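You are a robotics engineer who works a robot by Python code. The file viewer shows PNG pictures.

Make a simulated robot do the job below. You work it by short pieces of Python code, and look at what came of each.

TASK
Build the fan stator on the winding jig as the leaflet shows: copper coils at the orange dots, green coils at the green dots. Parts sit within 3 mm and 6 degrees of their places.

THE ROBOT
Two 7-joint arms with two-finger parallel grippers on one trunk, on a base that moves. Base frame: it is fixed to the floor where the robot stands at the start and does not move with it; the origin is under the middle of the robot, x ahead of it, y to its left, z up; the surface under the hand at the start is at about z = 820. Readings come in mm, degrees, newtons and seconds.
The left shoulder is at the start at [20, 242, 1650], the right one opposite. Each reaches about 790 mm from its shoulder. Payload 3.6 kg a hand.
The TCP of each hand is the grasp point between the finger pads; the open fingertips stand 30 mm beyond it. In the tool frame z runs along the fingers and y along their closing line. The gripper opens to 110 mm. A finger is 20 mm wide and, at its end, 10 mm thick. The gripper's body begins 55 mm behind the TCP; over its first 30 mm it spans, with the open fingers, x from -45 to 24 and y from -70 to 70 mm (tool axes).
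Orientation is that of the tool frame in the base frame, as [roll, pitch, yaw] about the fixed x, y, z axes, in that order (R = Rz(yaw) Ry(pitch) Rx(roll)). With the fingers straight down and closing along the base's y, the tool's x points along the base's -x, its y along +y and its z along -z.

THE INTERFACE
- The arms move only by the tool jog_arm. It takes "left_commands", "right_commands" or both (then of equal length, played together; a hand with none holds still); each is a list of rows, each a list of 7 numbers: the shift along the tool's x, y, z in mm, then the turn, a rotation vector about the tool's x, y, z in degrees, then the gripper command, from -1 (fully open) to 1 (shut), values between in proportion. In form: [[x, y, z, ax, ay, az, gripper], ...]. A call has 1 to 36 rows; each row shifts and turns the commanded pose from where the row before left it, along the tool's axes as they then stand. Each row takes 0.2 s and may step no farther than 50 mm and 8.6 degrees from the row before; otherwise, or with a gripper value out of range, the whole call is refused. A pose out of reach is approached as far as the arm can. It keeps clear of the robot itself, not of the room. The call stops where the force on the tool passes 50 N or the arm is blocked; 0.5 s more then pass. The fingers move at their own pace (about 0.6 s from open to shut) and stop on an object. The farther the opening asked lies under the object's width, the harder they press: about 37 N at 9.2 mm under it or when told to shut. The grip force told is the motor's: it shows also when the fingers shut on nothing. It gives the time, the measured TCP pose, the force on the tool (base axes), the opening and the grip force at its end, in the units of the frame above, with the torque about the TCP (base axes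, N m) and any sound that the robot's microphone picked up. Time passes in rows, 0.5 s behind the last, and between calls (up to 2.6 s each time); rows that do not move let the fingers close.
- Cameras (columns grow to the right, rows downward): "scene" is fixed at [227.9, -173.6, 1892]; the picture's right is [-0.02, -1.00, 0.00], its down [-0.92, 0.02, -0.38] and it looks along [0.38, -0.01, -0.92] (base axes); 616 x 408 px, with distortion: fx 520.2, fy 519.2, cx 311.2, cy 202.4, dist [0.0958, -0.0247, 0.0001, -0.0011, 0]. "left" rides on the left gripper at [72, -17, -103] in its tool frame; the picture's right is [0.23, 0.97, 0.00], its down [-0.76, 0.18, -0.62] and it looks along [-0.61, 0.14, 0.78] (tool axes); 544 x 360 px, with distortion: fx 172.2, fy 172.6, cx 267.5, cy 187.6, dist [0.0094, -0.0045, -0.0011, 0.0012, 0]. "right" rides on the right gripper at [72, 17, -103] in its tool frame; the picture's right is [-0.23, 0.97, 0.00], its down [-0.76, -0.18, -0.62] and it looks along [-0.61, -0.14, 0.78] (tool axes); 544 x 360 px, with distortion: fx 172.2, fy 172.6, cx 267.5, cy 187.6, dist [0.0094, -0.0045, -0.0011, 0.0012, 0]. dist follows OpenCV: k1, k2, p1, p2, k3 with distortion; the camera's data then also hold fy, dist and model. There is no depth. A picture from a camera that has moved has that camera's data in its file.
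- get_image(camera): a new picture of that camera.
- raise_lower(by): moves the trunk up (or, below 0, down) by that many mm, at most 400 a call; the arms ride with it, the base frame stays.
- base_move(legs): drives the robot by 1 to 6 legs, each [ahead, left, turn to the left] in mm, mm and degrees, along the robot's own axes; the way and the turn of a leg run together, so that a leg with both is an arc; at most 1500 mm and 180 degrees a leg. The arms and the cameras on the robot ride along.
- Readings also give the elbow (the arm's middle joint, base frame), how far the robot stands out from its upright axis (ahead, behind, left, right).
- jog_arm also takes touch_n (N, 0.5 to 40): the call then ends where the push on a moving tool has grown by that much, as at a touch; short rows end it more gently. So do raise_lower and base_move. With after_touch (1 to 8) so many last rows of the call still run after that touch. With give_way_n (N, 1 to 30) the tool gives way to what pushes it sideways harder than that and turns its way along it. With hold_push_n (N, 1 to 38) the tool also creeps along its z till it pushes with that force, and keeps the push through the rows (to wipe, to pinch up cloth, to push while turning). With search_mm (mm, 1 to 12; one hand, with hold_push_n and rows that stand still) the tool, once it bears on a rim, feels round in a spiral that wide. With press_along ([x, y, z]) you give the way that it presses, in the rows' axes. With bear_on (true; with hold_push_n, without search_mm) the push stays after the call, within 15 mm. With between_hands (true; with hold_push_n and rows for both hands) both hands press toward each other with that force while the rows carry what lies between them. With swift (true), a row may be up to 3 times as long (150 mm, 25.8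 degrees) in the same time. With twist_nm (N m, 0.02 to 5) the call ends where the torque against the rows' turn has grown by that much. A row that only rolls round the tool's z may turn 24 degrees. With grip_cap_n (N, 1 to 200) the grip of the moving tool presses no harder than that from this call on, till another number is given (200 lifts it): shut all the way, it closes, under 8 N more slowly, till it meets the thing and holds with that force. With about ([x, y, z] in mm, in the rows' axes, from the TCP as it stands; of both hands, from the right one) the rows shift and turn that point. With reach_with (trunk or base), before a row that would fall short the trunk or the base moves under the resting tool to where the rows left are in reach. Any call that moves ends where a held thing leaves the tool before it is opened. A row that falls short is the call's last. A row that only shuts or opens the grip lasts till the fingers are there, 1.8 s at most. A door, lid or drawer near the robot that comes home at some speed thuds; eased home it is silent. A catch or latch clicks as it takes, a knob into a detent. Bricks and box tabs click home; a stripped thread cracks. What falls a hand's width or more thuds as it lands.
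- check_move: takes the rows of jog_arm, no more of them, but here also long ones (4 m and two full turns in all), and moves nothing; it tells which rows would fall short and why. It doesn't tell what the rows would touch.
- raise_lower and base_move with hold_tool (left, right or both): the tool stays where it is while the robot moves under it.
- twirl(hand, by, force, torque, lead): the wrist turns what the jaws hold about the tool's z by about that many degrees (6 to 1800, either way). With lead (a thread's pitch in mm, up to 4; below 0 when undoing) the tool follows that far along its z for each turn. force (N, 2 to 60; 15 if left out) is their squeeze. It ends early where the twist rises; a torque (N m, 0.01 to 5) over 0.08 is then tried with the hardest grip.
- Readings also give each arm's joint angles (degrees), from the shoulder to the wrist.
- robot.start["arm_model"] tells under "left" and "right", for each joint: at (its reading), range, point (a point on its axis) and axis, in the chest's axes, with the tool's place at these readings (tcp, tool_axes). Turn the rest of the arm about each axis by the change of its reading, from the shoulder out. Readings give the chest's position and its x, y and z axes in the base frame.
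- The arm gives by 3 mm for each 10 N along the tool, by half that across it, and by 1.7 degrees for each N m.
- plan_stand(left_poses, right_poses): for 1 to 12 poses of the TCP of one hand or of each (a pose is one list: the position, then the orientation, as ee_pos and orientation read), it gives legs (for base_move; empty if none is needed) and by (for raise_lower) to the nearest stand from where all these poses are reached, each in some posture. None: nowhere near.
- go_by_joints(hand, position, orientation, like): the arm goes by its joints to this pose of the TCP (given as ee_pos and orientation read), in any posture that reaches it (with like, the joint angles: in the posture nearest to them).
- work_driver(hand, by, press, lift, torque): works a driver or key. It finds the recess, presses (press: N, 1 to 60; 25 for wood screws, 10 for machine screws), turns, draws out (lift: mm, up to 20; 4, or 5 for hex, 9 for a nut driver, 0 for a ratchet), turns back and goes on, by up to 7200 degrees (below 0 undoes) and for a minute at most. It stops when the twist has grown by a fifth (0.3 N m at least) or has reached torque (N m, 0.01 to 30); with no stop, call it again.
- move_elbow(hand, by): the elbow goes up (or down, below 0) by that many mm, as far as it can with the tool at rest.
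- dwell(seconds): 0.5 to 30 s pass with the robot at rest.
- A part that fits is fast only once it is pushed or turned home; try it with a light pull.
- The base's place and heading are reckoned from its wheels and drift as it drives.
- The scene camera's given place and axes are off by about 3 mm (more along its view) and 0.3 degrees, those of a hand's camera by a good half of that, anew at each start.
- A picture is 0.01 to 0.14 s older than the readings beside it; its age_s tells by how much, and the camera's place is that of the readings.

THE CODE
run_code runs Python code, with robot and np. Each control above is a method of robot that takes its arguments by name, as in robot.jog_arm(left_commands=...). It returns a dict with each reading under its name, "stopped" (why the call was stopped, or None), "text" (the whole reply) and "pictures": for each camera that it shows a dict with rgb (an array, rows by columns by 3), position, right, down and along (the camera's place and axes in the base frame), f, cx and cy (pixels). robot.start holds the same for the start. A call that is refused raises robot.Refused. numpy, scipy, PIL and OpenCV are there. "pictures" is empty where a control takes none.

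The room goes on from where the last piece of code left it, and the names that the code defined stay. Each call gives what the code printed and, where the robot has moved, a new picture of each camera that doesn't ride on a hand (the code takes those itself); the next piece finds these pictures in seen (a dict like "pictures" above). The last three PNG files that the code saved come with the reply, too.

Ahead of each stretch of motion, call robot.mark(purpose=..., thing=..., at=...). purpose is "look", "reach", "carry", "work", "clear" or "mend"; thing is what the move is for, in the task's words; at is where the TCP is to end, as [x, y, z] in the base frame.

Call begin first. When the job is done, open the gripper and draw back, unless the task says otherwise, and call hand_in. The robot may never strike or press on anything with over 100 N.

Request:
begin()

```text
The code runs in /workdir/runs/start0.
time: 0.0
left_ee_pos: [396.7, 109.6, 1176.8]
left_orientation: [180.0, 0.0, -180.0]
left_wrist_force: [0.5, -0.1, -0.1]
left_wrist_torque: [0.02, 0.01, 0.0]
left_finger_gap: 110.0
left_grasp_force: 0.0
left_joint angles: [14.0, -5.7, -17.7, 82.7, 40.5, -121.1, 59.9]
left_elbow: [120.0, 200.8, 1355.8]
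right_ee_pos: [359.0, -201.4, 1086.8]
right_orientation: [-179.9, 0.0, 179.9]
right_wrist_force: [0.9, -0.5, -0.6]
right_wrist_torque: [0.04, 0.02, 0.01]
right_finger_gap: 109.9
right_grasp_force: 0.1
right_joint angles: [6.1, 2.9, -11.6, 77.1, 34.6, -99.3, 41.2]
right_elbow: [80.5, -249.3, 1341.8]
trunk travel left (down, up): [-763.0, 0.0]
robot x, y, heading: [-3.1, 1.2, -0.1]
stands out: [455.0, 285.0, 300.0, 307.0]
chest position: [0.2, -0.7, 1649.1]
chest axes: [[1.0, 0.0, 0.0007], [0.0, 1.0, 0.0], [-0.0007, 0.0, 1.0]]
at 0 s; pictures: scene
```

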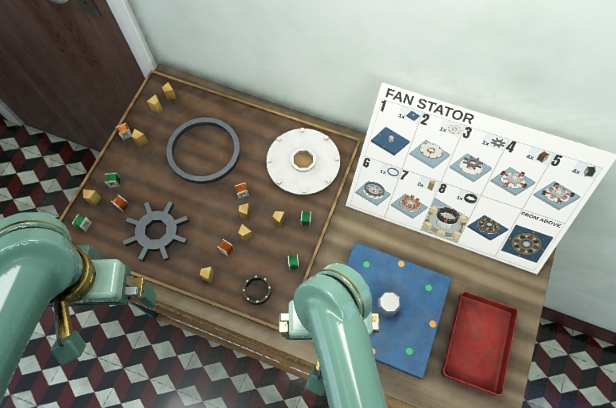

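```python
import numpy as np, cv2, os, json
from PIL import Image
print(os.getcwd())
print({k:(v if k not in('pictures','text') else None) for k,v in robot.start.items()})
P={}
for c in ['scene','left','right']:
    r=robot.get_image(camera=c)
    print(r.keys())
    p=r['pictures'][c]; P[c]=p
    print({k:v for k,v in p.items() if k!='rgb'})
    im=Image.fromarray(p['rgb']); im=im.resize((im.width*3,im.height*3),Image.LANCZOS); im.save(c+'0.png')
```

```text
/workdir/runs/start0
{'stopped': None, 'text': None, 'time': 0.0, 'left_ee_pos': [396.7, 109.6, 1176.8], 'left_orientation': [180.0, 0.0, -180.0], 'left_wrist_force': [0.5, -0.1, -0.1], 'left_wrist_torque': [0.02, 0.01, 0.0], 'left_finger_gap': 110.0, 'left_grasp_force': 0.0, 'left_joint angles': [14.0, -5.7, -17.7, 82.7, 40.5, -121.1, 59.9], 'left_elbow': [120.0, 200.8, 1355.8], 'right_ee_pos': [359.0, -201.4, 1086.8], 'right_orientation': [-179.9, 0.0, 179.9], 'right_wrist_force': [0.9, -0.5, -0.6], 'right_wrist_torque': [0.04, 0.02, 0.01], 'right_finger_gap': 109.9, 'right_grasp_force': 0.1, 'right_joint angles': [6.1, 2.9, -11.6, 77.1, 34.6, -99.3, 41.2], 'right_elbow': [80.5, -249.3, 1341.8], 'trunk travel left (down, up)': [-763.0, 0.0], 'robot x, y, heading': [-3.1, 1.2, -0.1], 'stands out': [455.0, 285.0, 300.0, 307.0], 'chest position': [0.2, -0.7, 1649.1], 'chest axes': [[1.0, 0.0, 0.0007], [0.0, 1.0, 0.0], [-0.0007, 0.0, 1.0]], 'pictures': None, 'arm_model': {'left': {'at': [14.04, -5.71, -17.7, 82.73, 40.51, -121.1, 59.94], 'range': [[-66.0, 170.0], [-23.0, 147.0], [-147.0, 147.0], [2.0, 144.0], [-164.0, 164.0], [-164.0, 164.0], [-172.0, 172.0]], 'point': [[19.5, 173.7, 0.3], [19.5, 241.8, 0.2], [42.1, 232.5, -90.1], [121.6, 201.9, -293.3], [211.9, 171.3, -309.6], [396.0, 110.1, -282.9], [395.9, 110.1,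 -337.9]], 'axis': [[0.0, -1.0, 0.0], [0.9701, 0.0, 0.2428], [-0.2416, 0.0995, 0.9653], [-0.3179, -0.9479, 0.0181], [-0.94, 0.3127, -0.1363], [-0.749, -0.4338, 0.5009], [0.0009, 0.0001, 1.0]], 'slides': [False, False, False, False, False, False, False], 'tcp': [395.8, 110.1, -472.9], 'tool_axes': [[-1.0, -0.0001, 0.0009], [0.0, 1.0, -0.0001], [-0.0009, -0.0001, -1.0]]}, 'right': {'at': [6.09, 2.88, -11.6, 77.12, 34.57, -99.31, 41.22], 'range': [[-66.0, 170.0], [-23.0, 147.0], [-147.0, 147.0], [2.0, 144.0], [-164.0, 164.0], [-164.0, 164.0], [-172.0, 172.0]], 'point': [[19.5, -173.6, 0.3], [19.5, -241.6, 0.3], [29.5, -246.4, -92.7], [81.1, -251.5, -306.8], [167.6, -237.2, -347.6], [358.4, -201.1, -373.0], [358.3, -201.1, -428.0]], 'axis': [[0.0, -1.0, 0.0], [-0.9943, 0.0, -0.1064], [0.1063, -0.0503, -0.9931], [0.1947, -0.9783, 0.0704], [0.9742, 0.1845, -0.1296], [0.5702, -0.6514, -0.5006], [-0.0008, 0.0, -1.0]], 'slides': [False, False, False, False, False, False, False], 'tcp': [358.2, -201.1, -563.0], 'tool_axes': [[-1.0, 0.0, 0.0008], [0.0, 1.0, 0.0], [-0.0008, 0.0, -1.0]]}}}
dict_keys(['stopped', 'text', 'taken', 'pictures'])
{'position': array([ 227.9, -173.6, 1892. ]), 'right': array([-0.0209, -0.9998,  0.    ]), 'down': array([-0.9236,  0.0193, -0.3829]), 'along': array([ 0.3828, -0.008 , -0.9238]), 'f': 520.2, 'cx': 311.2, 'cy': 202.4, 'fy': 519.2, 'dist': array([ 0.0958, -0.0247,  0.0001, -0.0011,  0.    ]), 'model': 'radial', 'age_s': 0.077}
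dict_keys(['stopped', 'text', 'taken', 'pictures'])
{'position': array([ 324.3,   90.8, 1279.3]), 'right': array([-2.273e-01,  9.738e-01, -1.000e-04]), 'down': array([0.7612, 0.1777, 0.6237]), 'along': array([ 0.6073,  0.1416, -0.7817]), 'f': 172.2, 'cx': 267.5, 'cy': 187.6, 'fy': 172.6, 'dist': array([ 0.0094, -0.0045, -0.0011,  0.0012,  0.    ]), 'model': 'radial', 'age_s': 0.087}
dict_keys(['stopped', 'text', 'taken', 'pictures'])
{'position': array([ 286.6, -183.8, 1189.4]), 'right': array([0.2271, 0.9739, 0.0011]), 'down': array([ 0.7613, -0.1782,  0.6235]), 'along': array([ 0.6074, -0.1408, -0.7819]), 'f': 172.2, 'cx': 267.5, 'cy': 187.6, 'fy': 172.6, 'dist': array([ 0.0094, -0.0045, -0.0011,  0.0012,  0.    ]), 'model': 'radial', 'age_s': 0.063}
at 0 s; pictures: scene0.png, left0.png, right0.png
```

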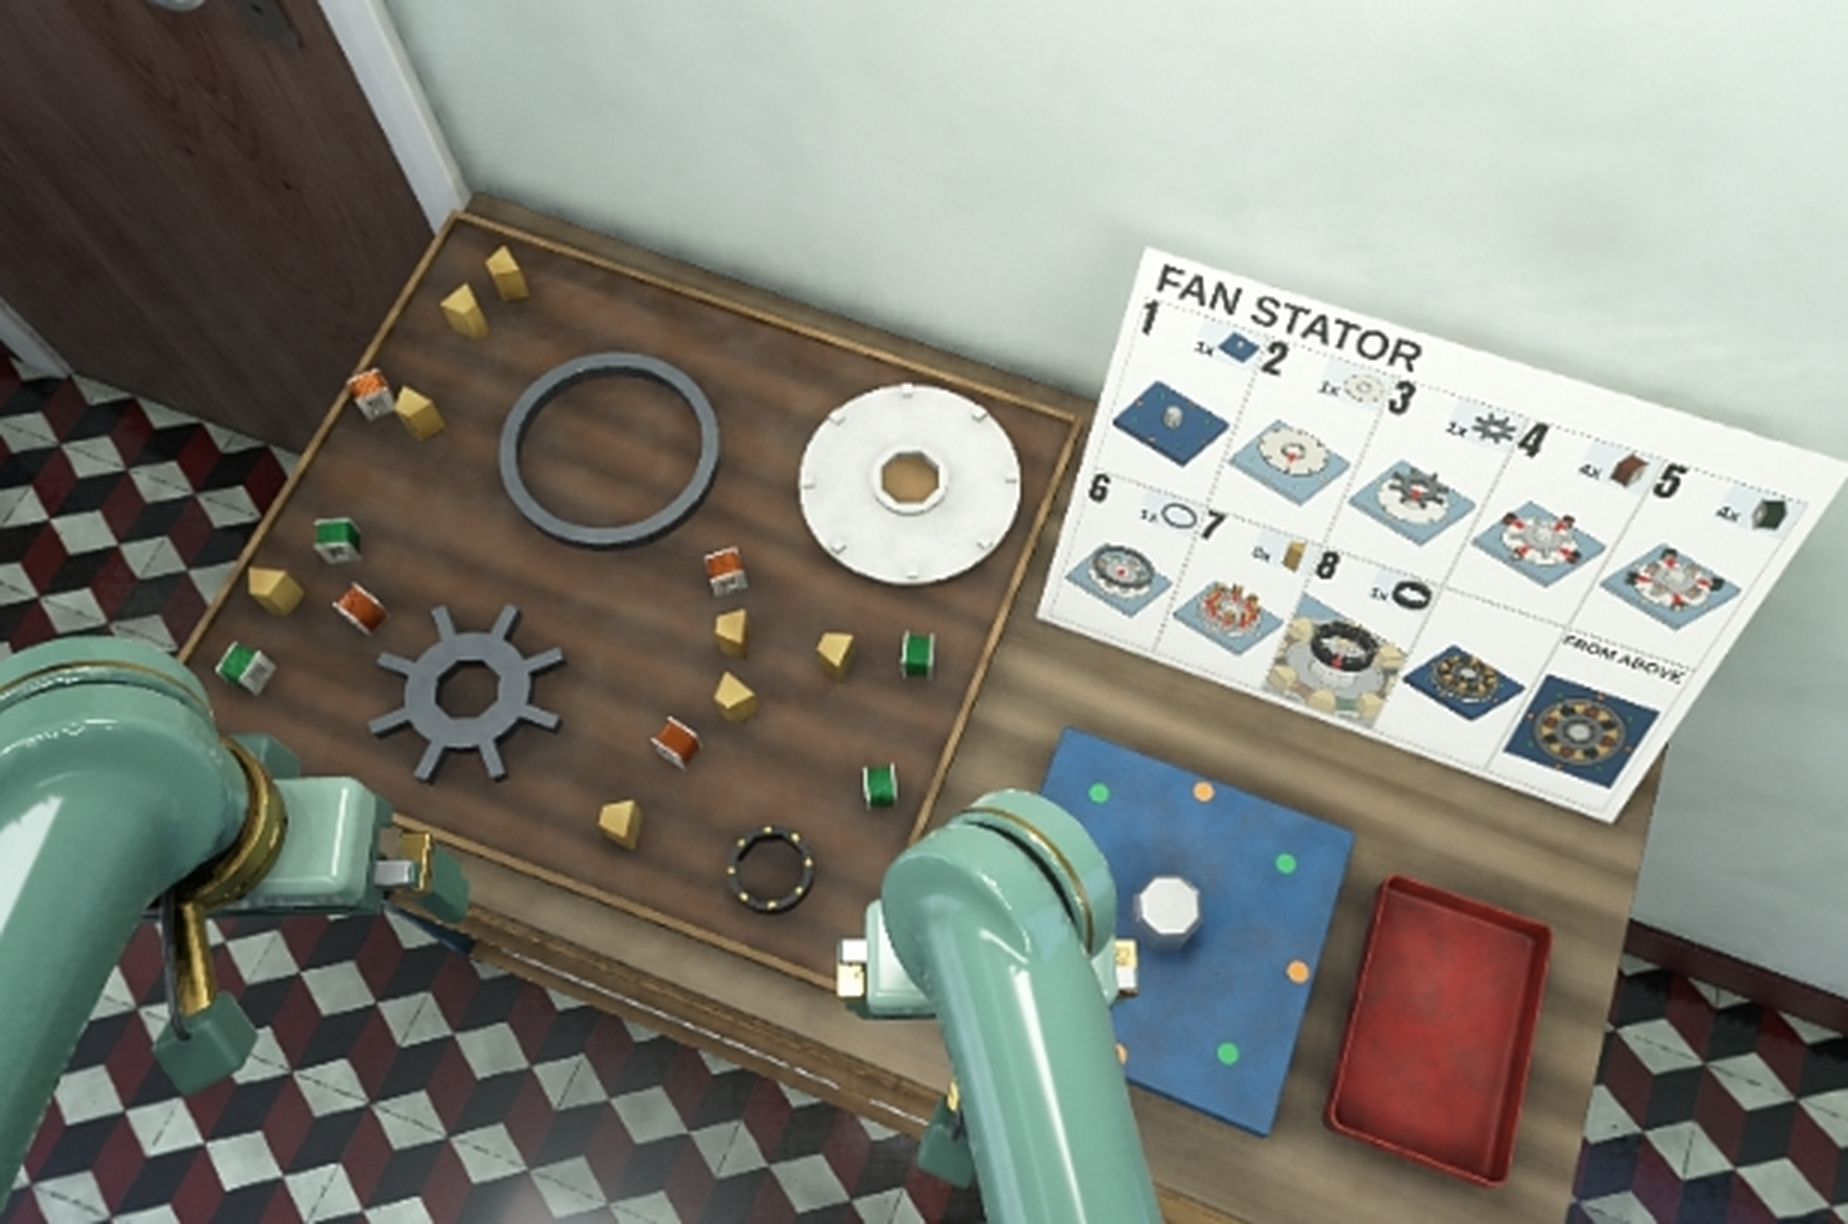

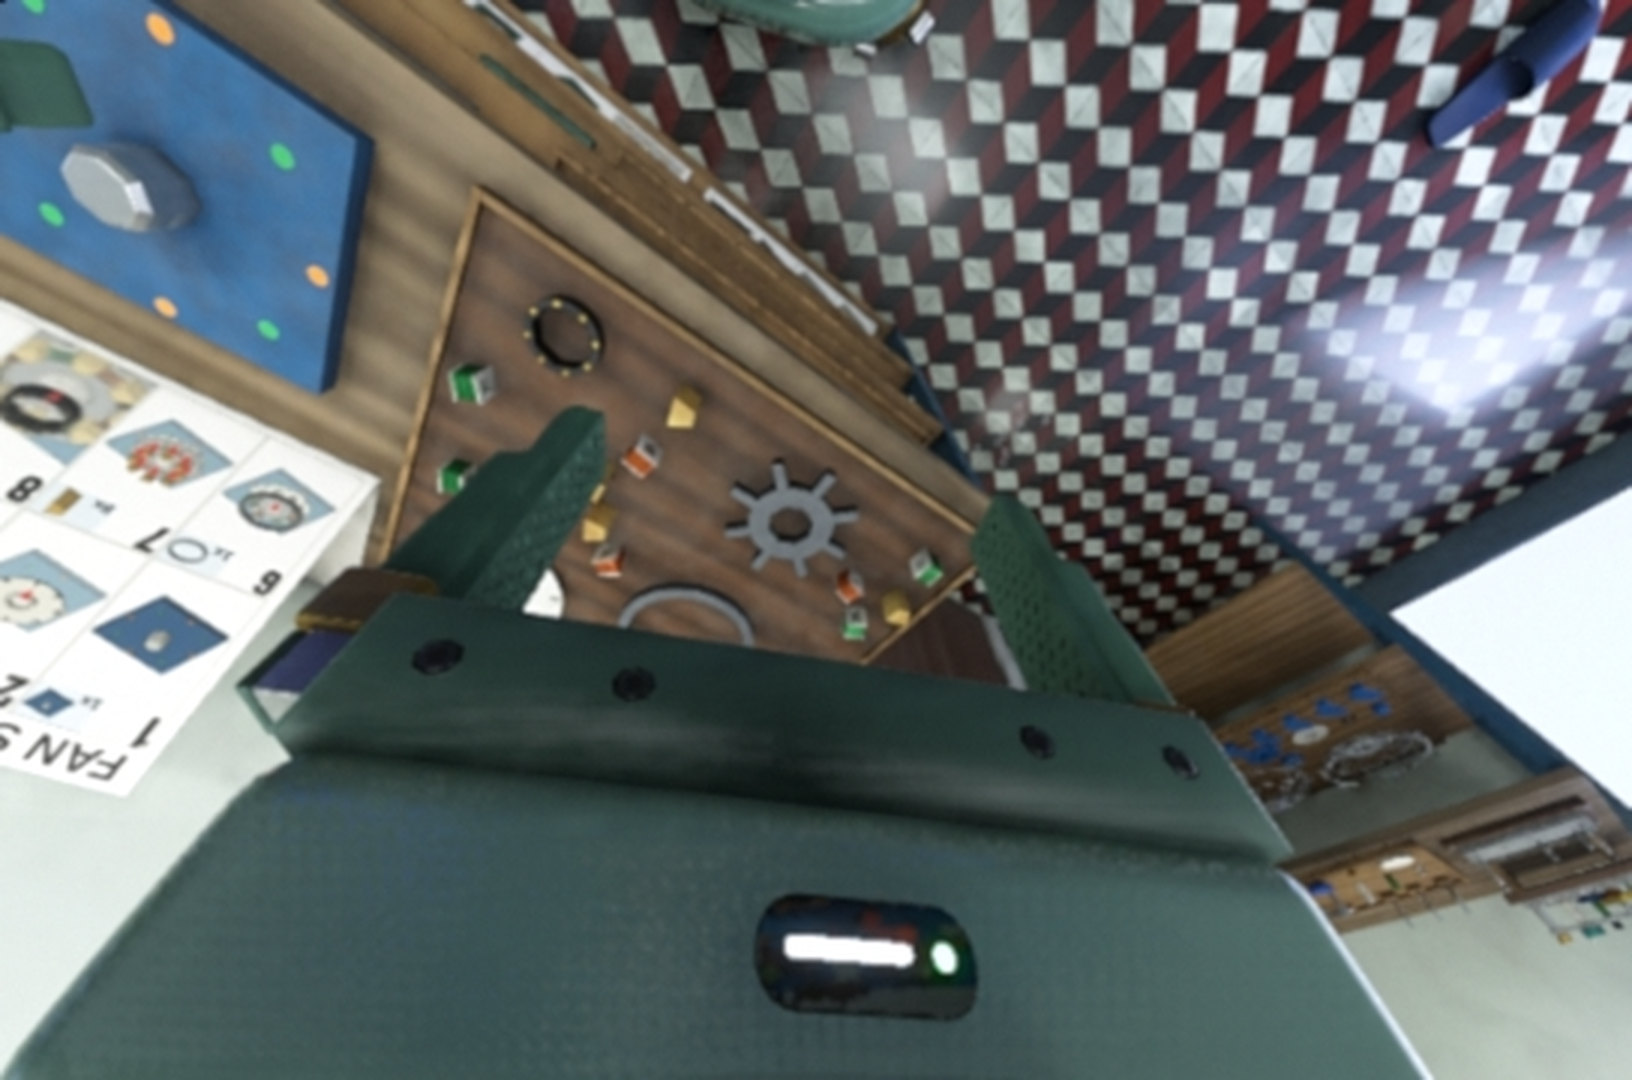

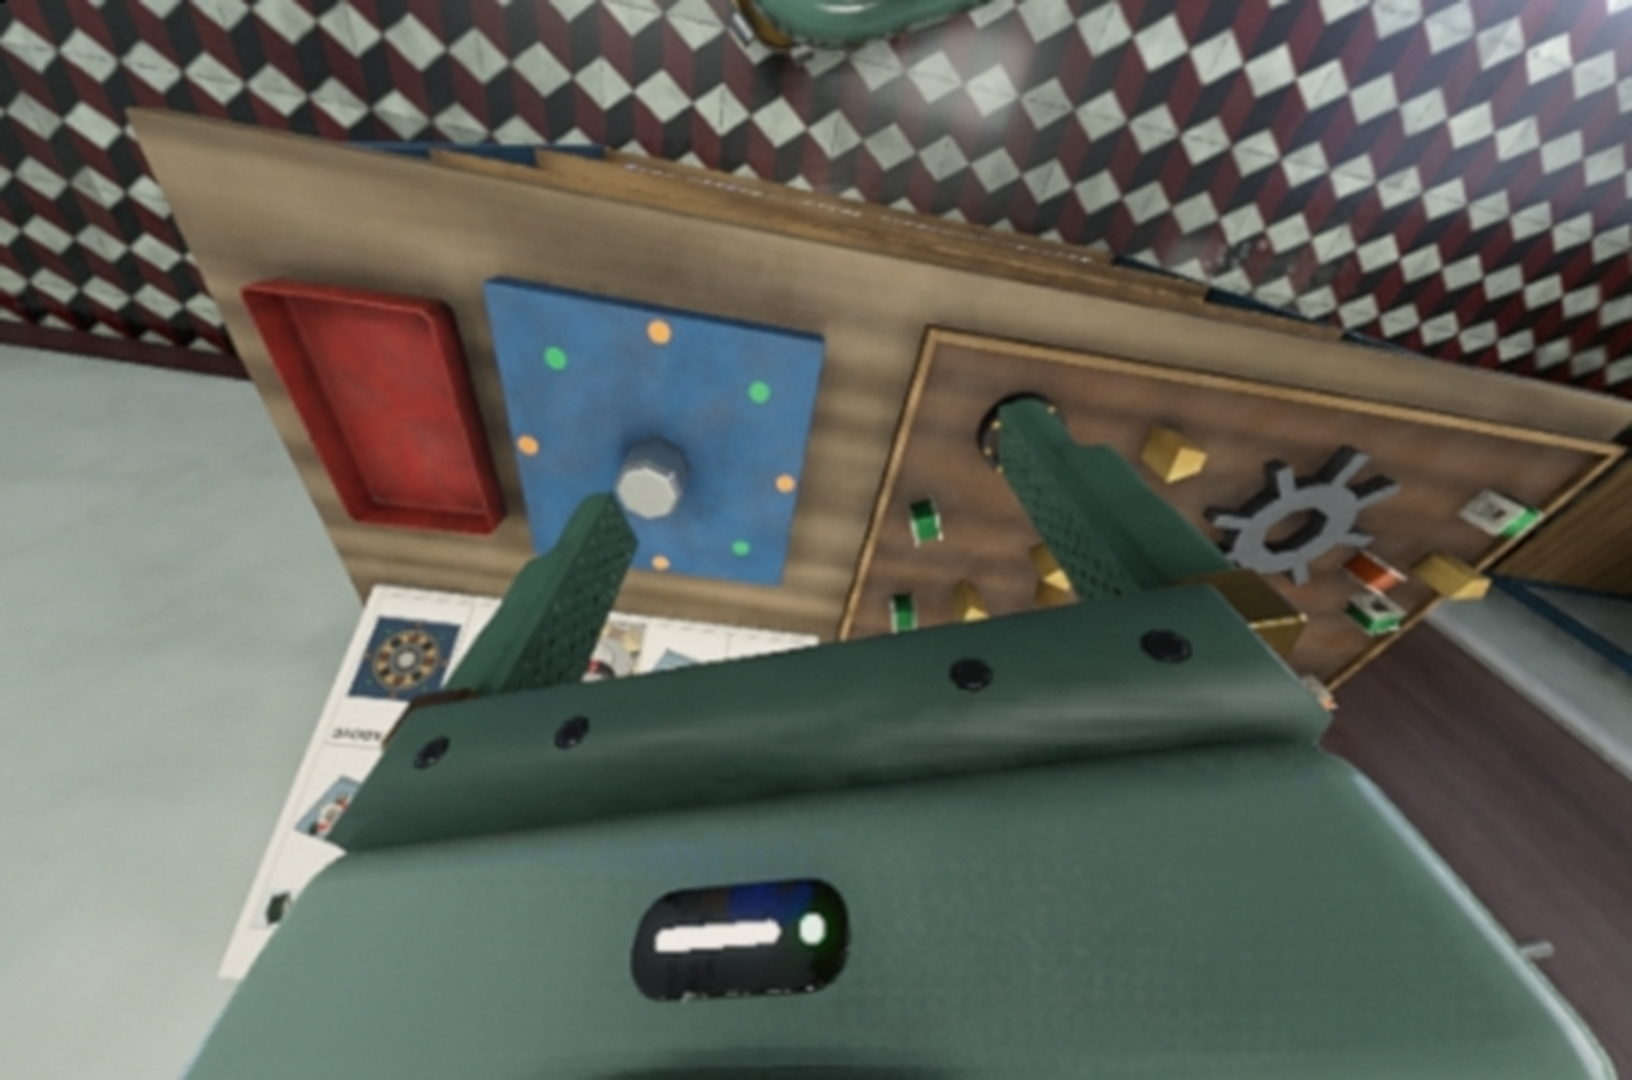

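```python
def avg(c,n=8):
    a=[]
    for i in range(n):
        p=robot.get_image(camera=c)['pictures'][c]; a.append(p['rgb'].astype(np.float32))
    p=dict(p); p['rgb']=np.mean(a,0); p['sd']=np.std(a,0).mean()
    return p
def crop(p,x0,y0,x1,y1,s,name,sharp=0):
    a=p['rgb'][y0:y1,x0:x1].astype(np.float32)
    if sharp:
        a=a+sharp*(a-cv2.GaussianBlur(a,(0,0),1.0))
    a=cv2.resize(a,None,fx=s,fy=s,interpolation=cv2.INTER_CUBIC)
    Image.fromarray(np.clip(a,0,255).astype(np.uint8)).save(name)
S0=avg('scene',12);L0=avg('left');R0=avg('right');print(S0['sd'],L0['sd'],R0['sd'])
crop(S0,340,78,490,230,10,'a.png',0.6)
crop(S0,466,120,616,280,10,'b.png',0.6)
crop(L0,0,90,130,270,8,'c.png',0.8)
```

```text
0.715706 4.630593 4.1201763
at 0 s; pictures: a.png, b.png, c.png
```

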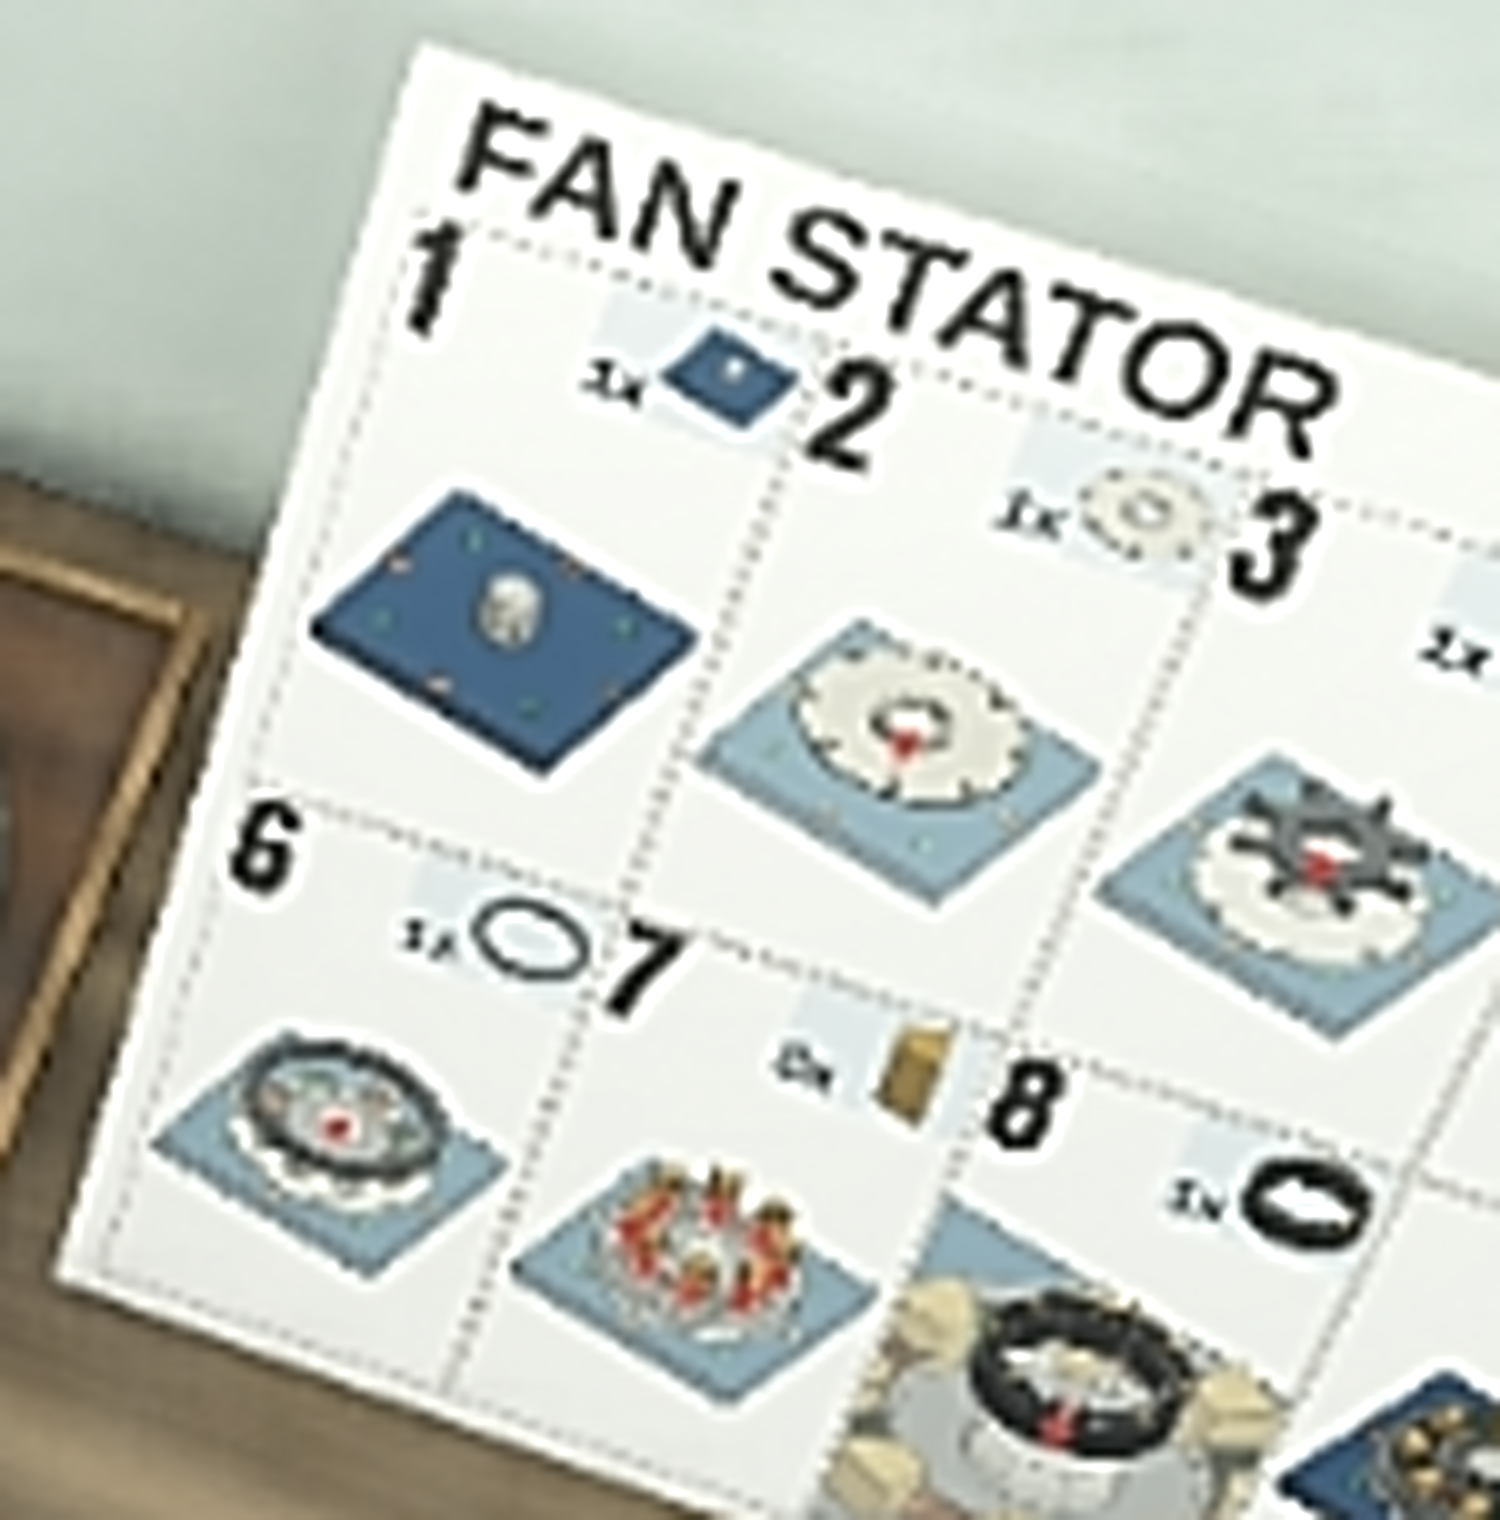

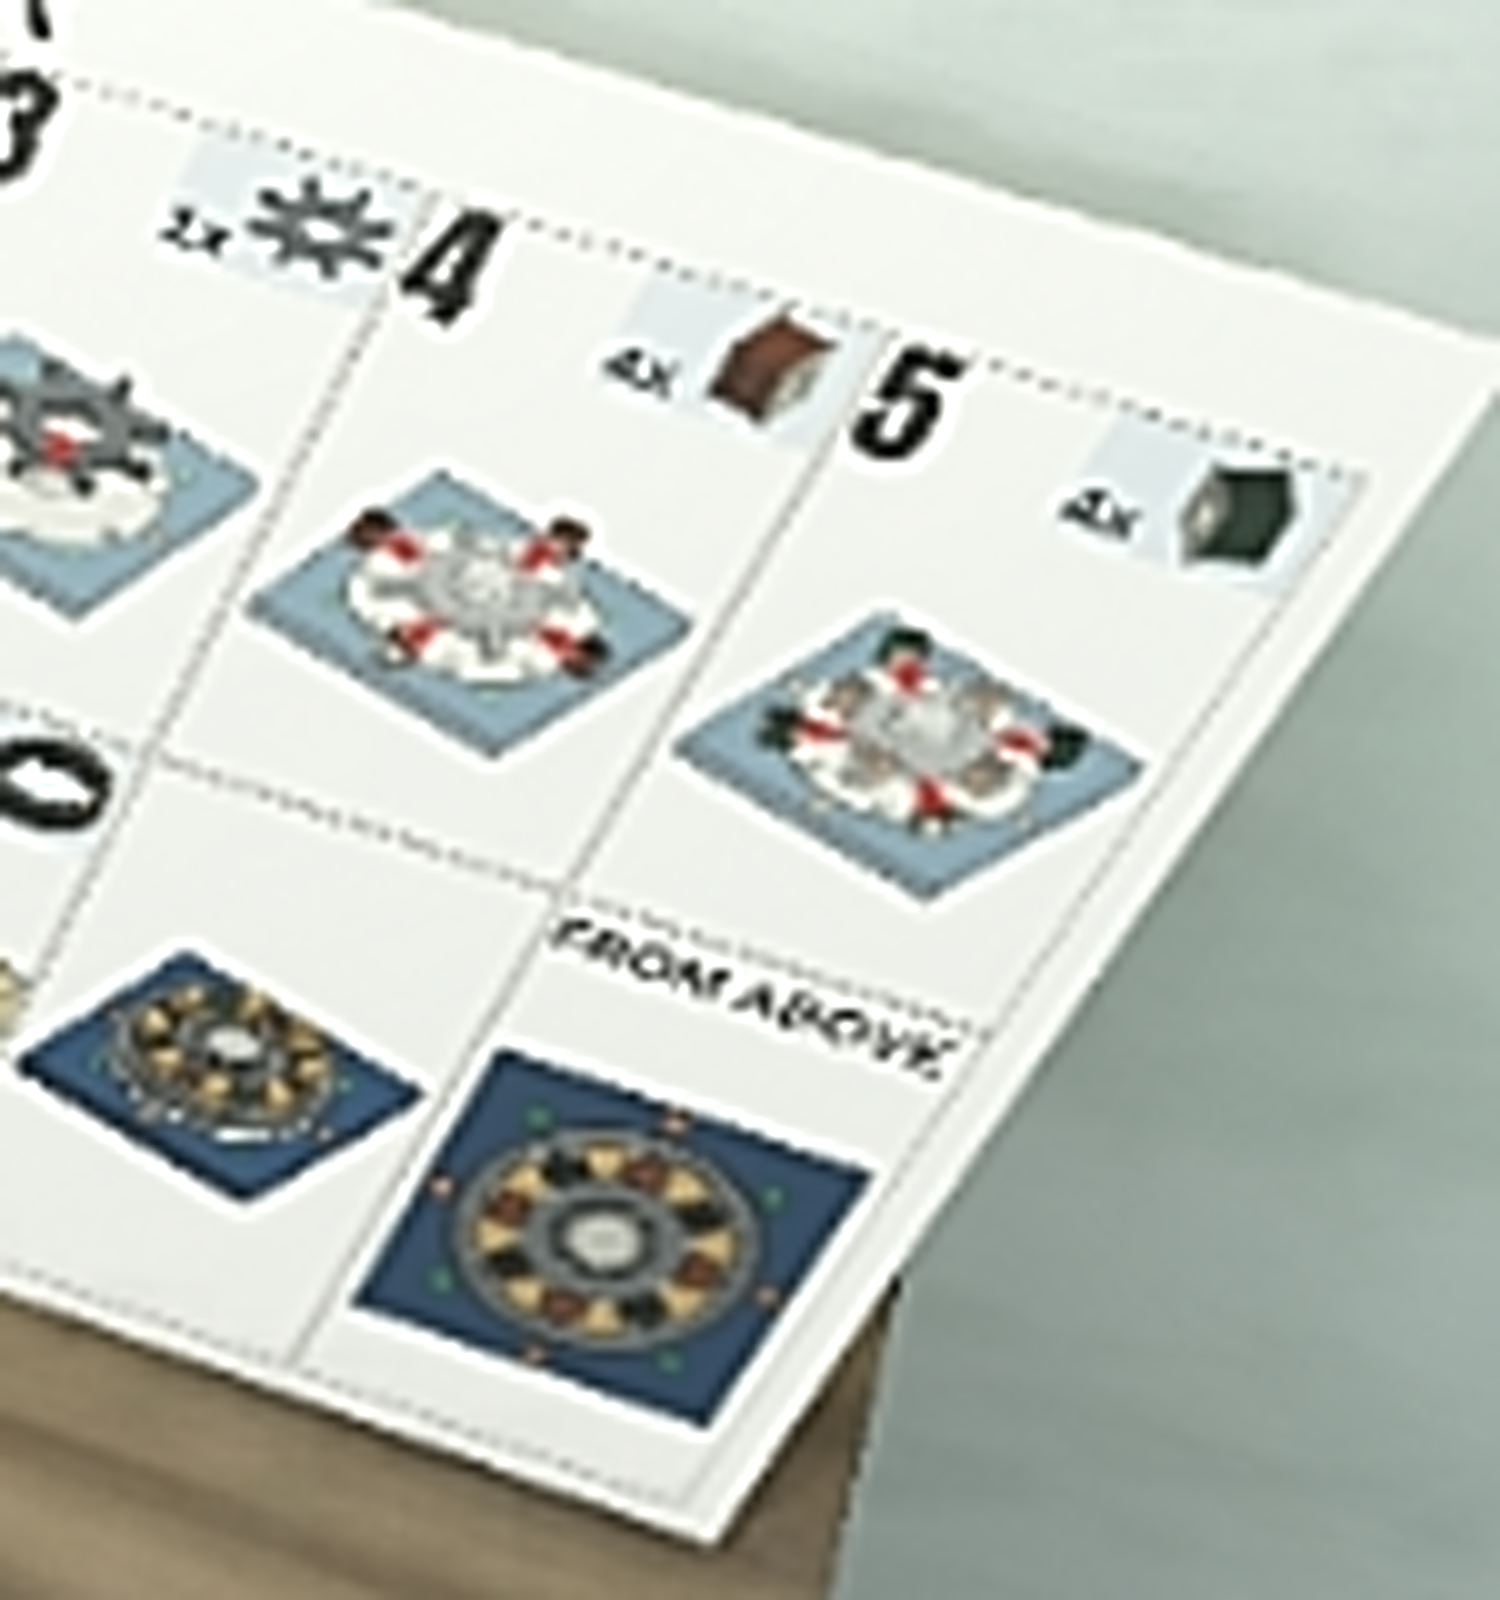

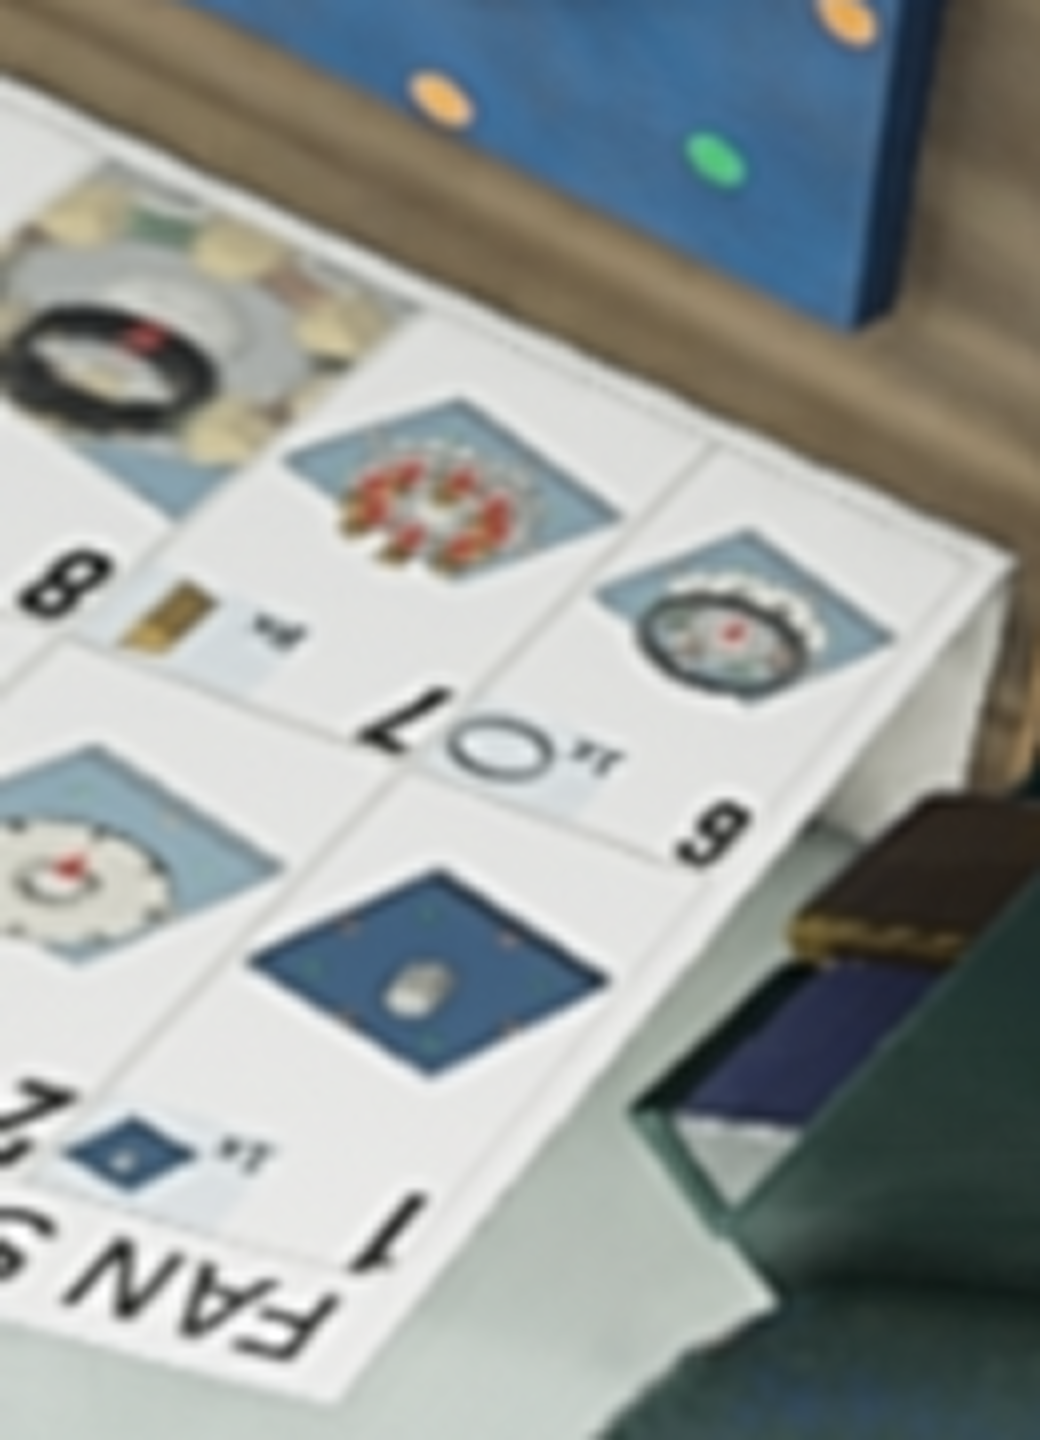

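```python
from scipy.spatial.transform import Rotation as Rot
from scipy.optimize import least_squares
np.set_printoptions(precision=2,suppress=True,linewidth=160)
def camR(p):
    M=np.array([p['right'],p['down'],p['along']],float)
    u,s,vt=np.linalg.svd(M); return u@vt
def proj(p,X):
    X=np.atleast_2d(np.array(X,float)); c=(X-p['position'])@camR(p).T
    x=c[:,0]/c[:,2]; y=c[:,1]/c[:,2]; k1,k2,p1,p2,k3=p['dist']; r2=x*x+y*y
    d=1+k1*r2+k2*r2*r2+k3*r2**3
    xd=x*d+2*p1*x*y+p2*(r2+2*x*x); yd=y*d+p1*(r2+2*y*y)+2*p2*x*y
    return np.stack([xd*p['f']+p['cx'],yd*p['fy']+p['cy']],1)
def ray(p,uv):
    uv=np.atleast_2d(np.array(uv,float))
    K=np.array([[p['f'],0,p['cx']],[0,p['fy'],p['cy']],[0,0,1]])
    n=cv2.undistortPointsIter(uv.reshape(-1,1,2),K,np.array(p['dist']),None,None,(3,50,1e-9)).reshape(-1,2)
    d=np.c_[n,np.ones(len(n))]@camR(p); return d/np.linalg.norm(d,axis=1,keepdims=True)
def back(p,uv,z):
    d=ray(p,uv); t=(z-p['position'][2])/d[:,2]; return p['position']+d*t[:,None]
def tri(obs):
    A=np.zeros((3,3));b=np.zeros(3)
    for p,uv in obs:
        d=ray(p,uv)[0]; M=np.eye(3)-np.outer(d,d); A+=M; b+=M@p['position']
    X=np.linalg.solve(A,b)
    return X,[float(np.linalg.norm(proj(p,X)[0]-uv)) for p,uv in obs]
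def ortho(p,cx,cy,half,z,s=4):
    # top view: up=+x, left=+y
    n=int(2*half*s); g=(np.arange(n)+.5)/s-half
    X=np.stack([np.repeat(cx-g,n),np.tile(cy-g,n),np.full(n*n,z)],1)
    uv=proj(p,X).reshape(n,n,2).astype(np.float32)
    return np.clip(cv2.remap(p['rgb'].astype(np.float32),uv[...,0],uv[...,1],cv2.INTER_CUBIC),0,255).astype(np.uint8)
def save(a,name): Image.fromarray(np.ascontiguousarray(np.clip(a,0,255).astype(np.uint8))).save(name)
crop(S0,60,70,220,270,8,'a.png',0.3)
crop(S0,190,115,350,315,8,'b.png',0.3)
crop(R0,150,80,330,220,9,'c.png',0.5)
```

```text
at 0 s; pictures: a.png, b.png, c.png
```

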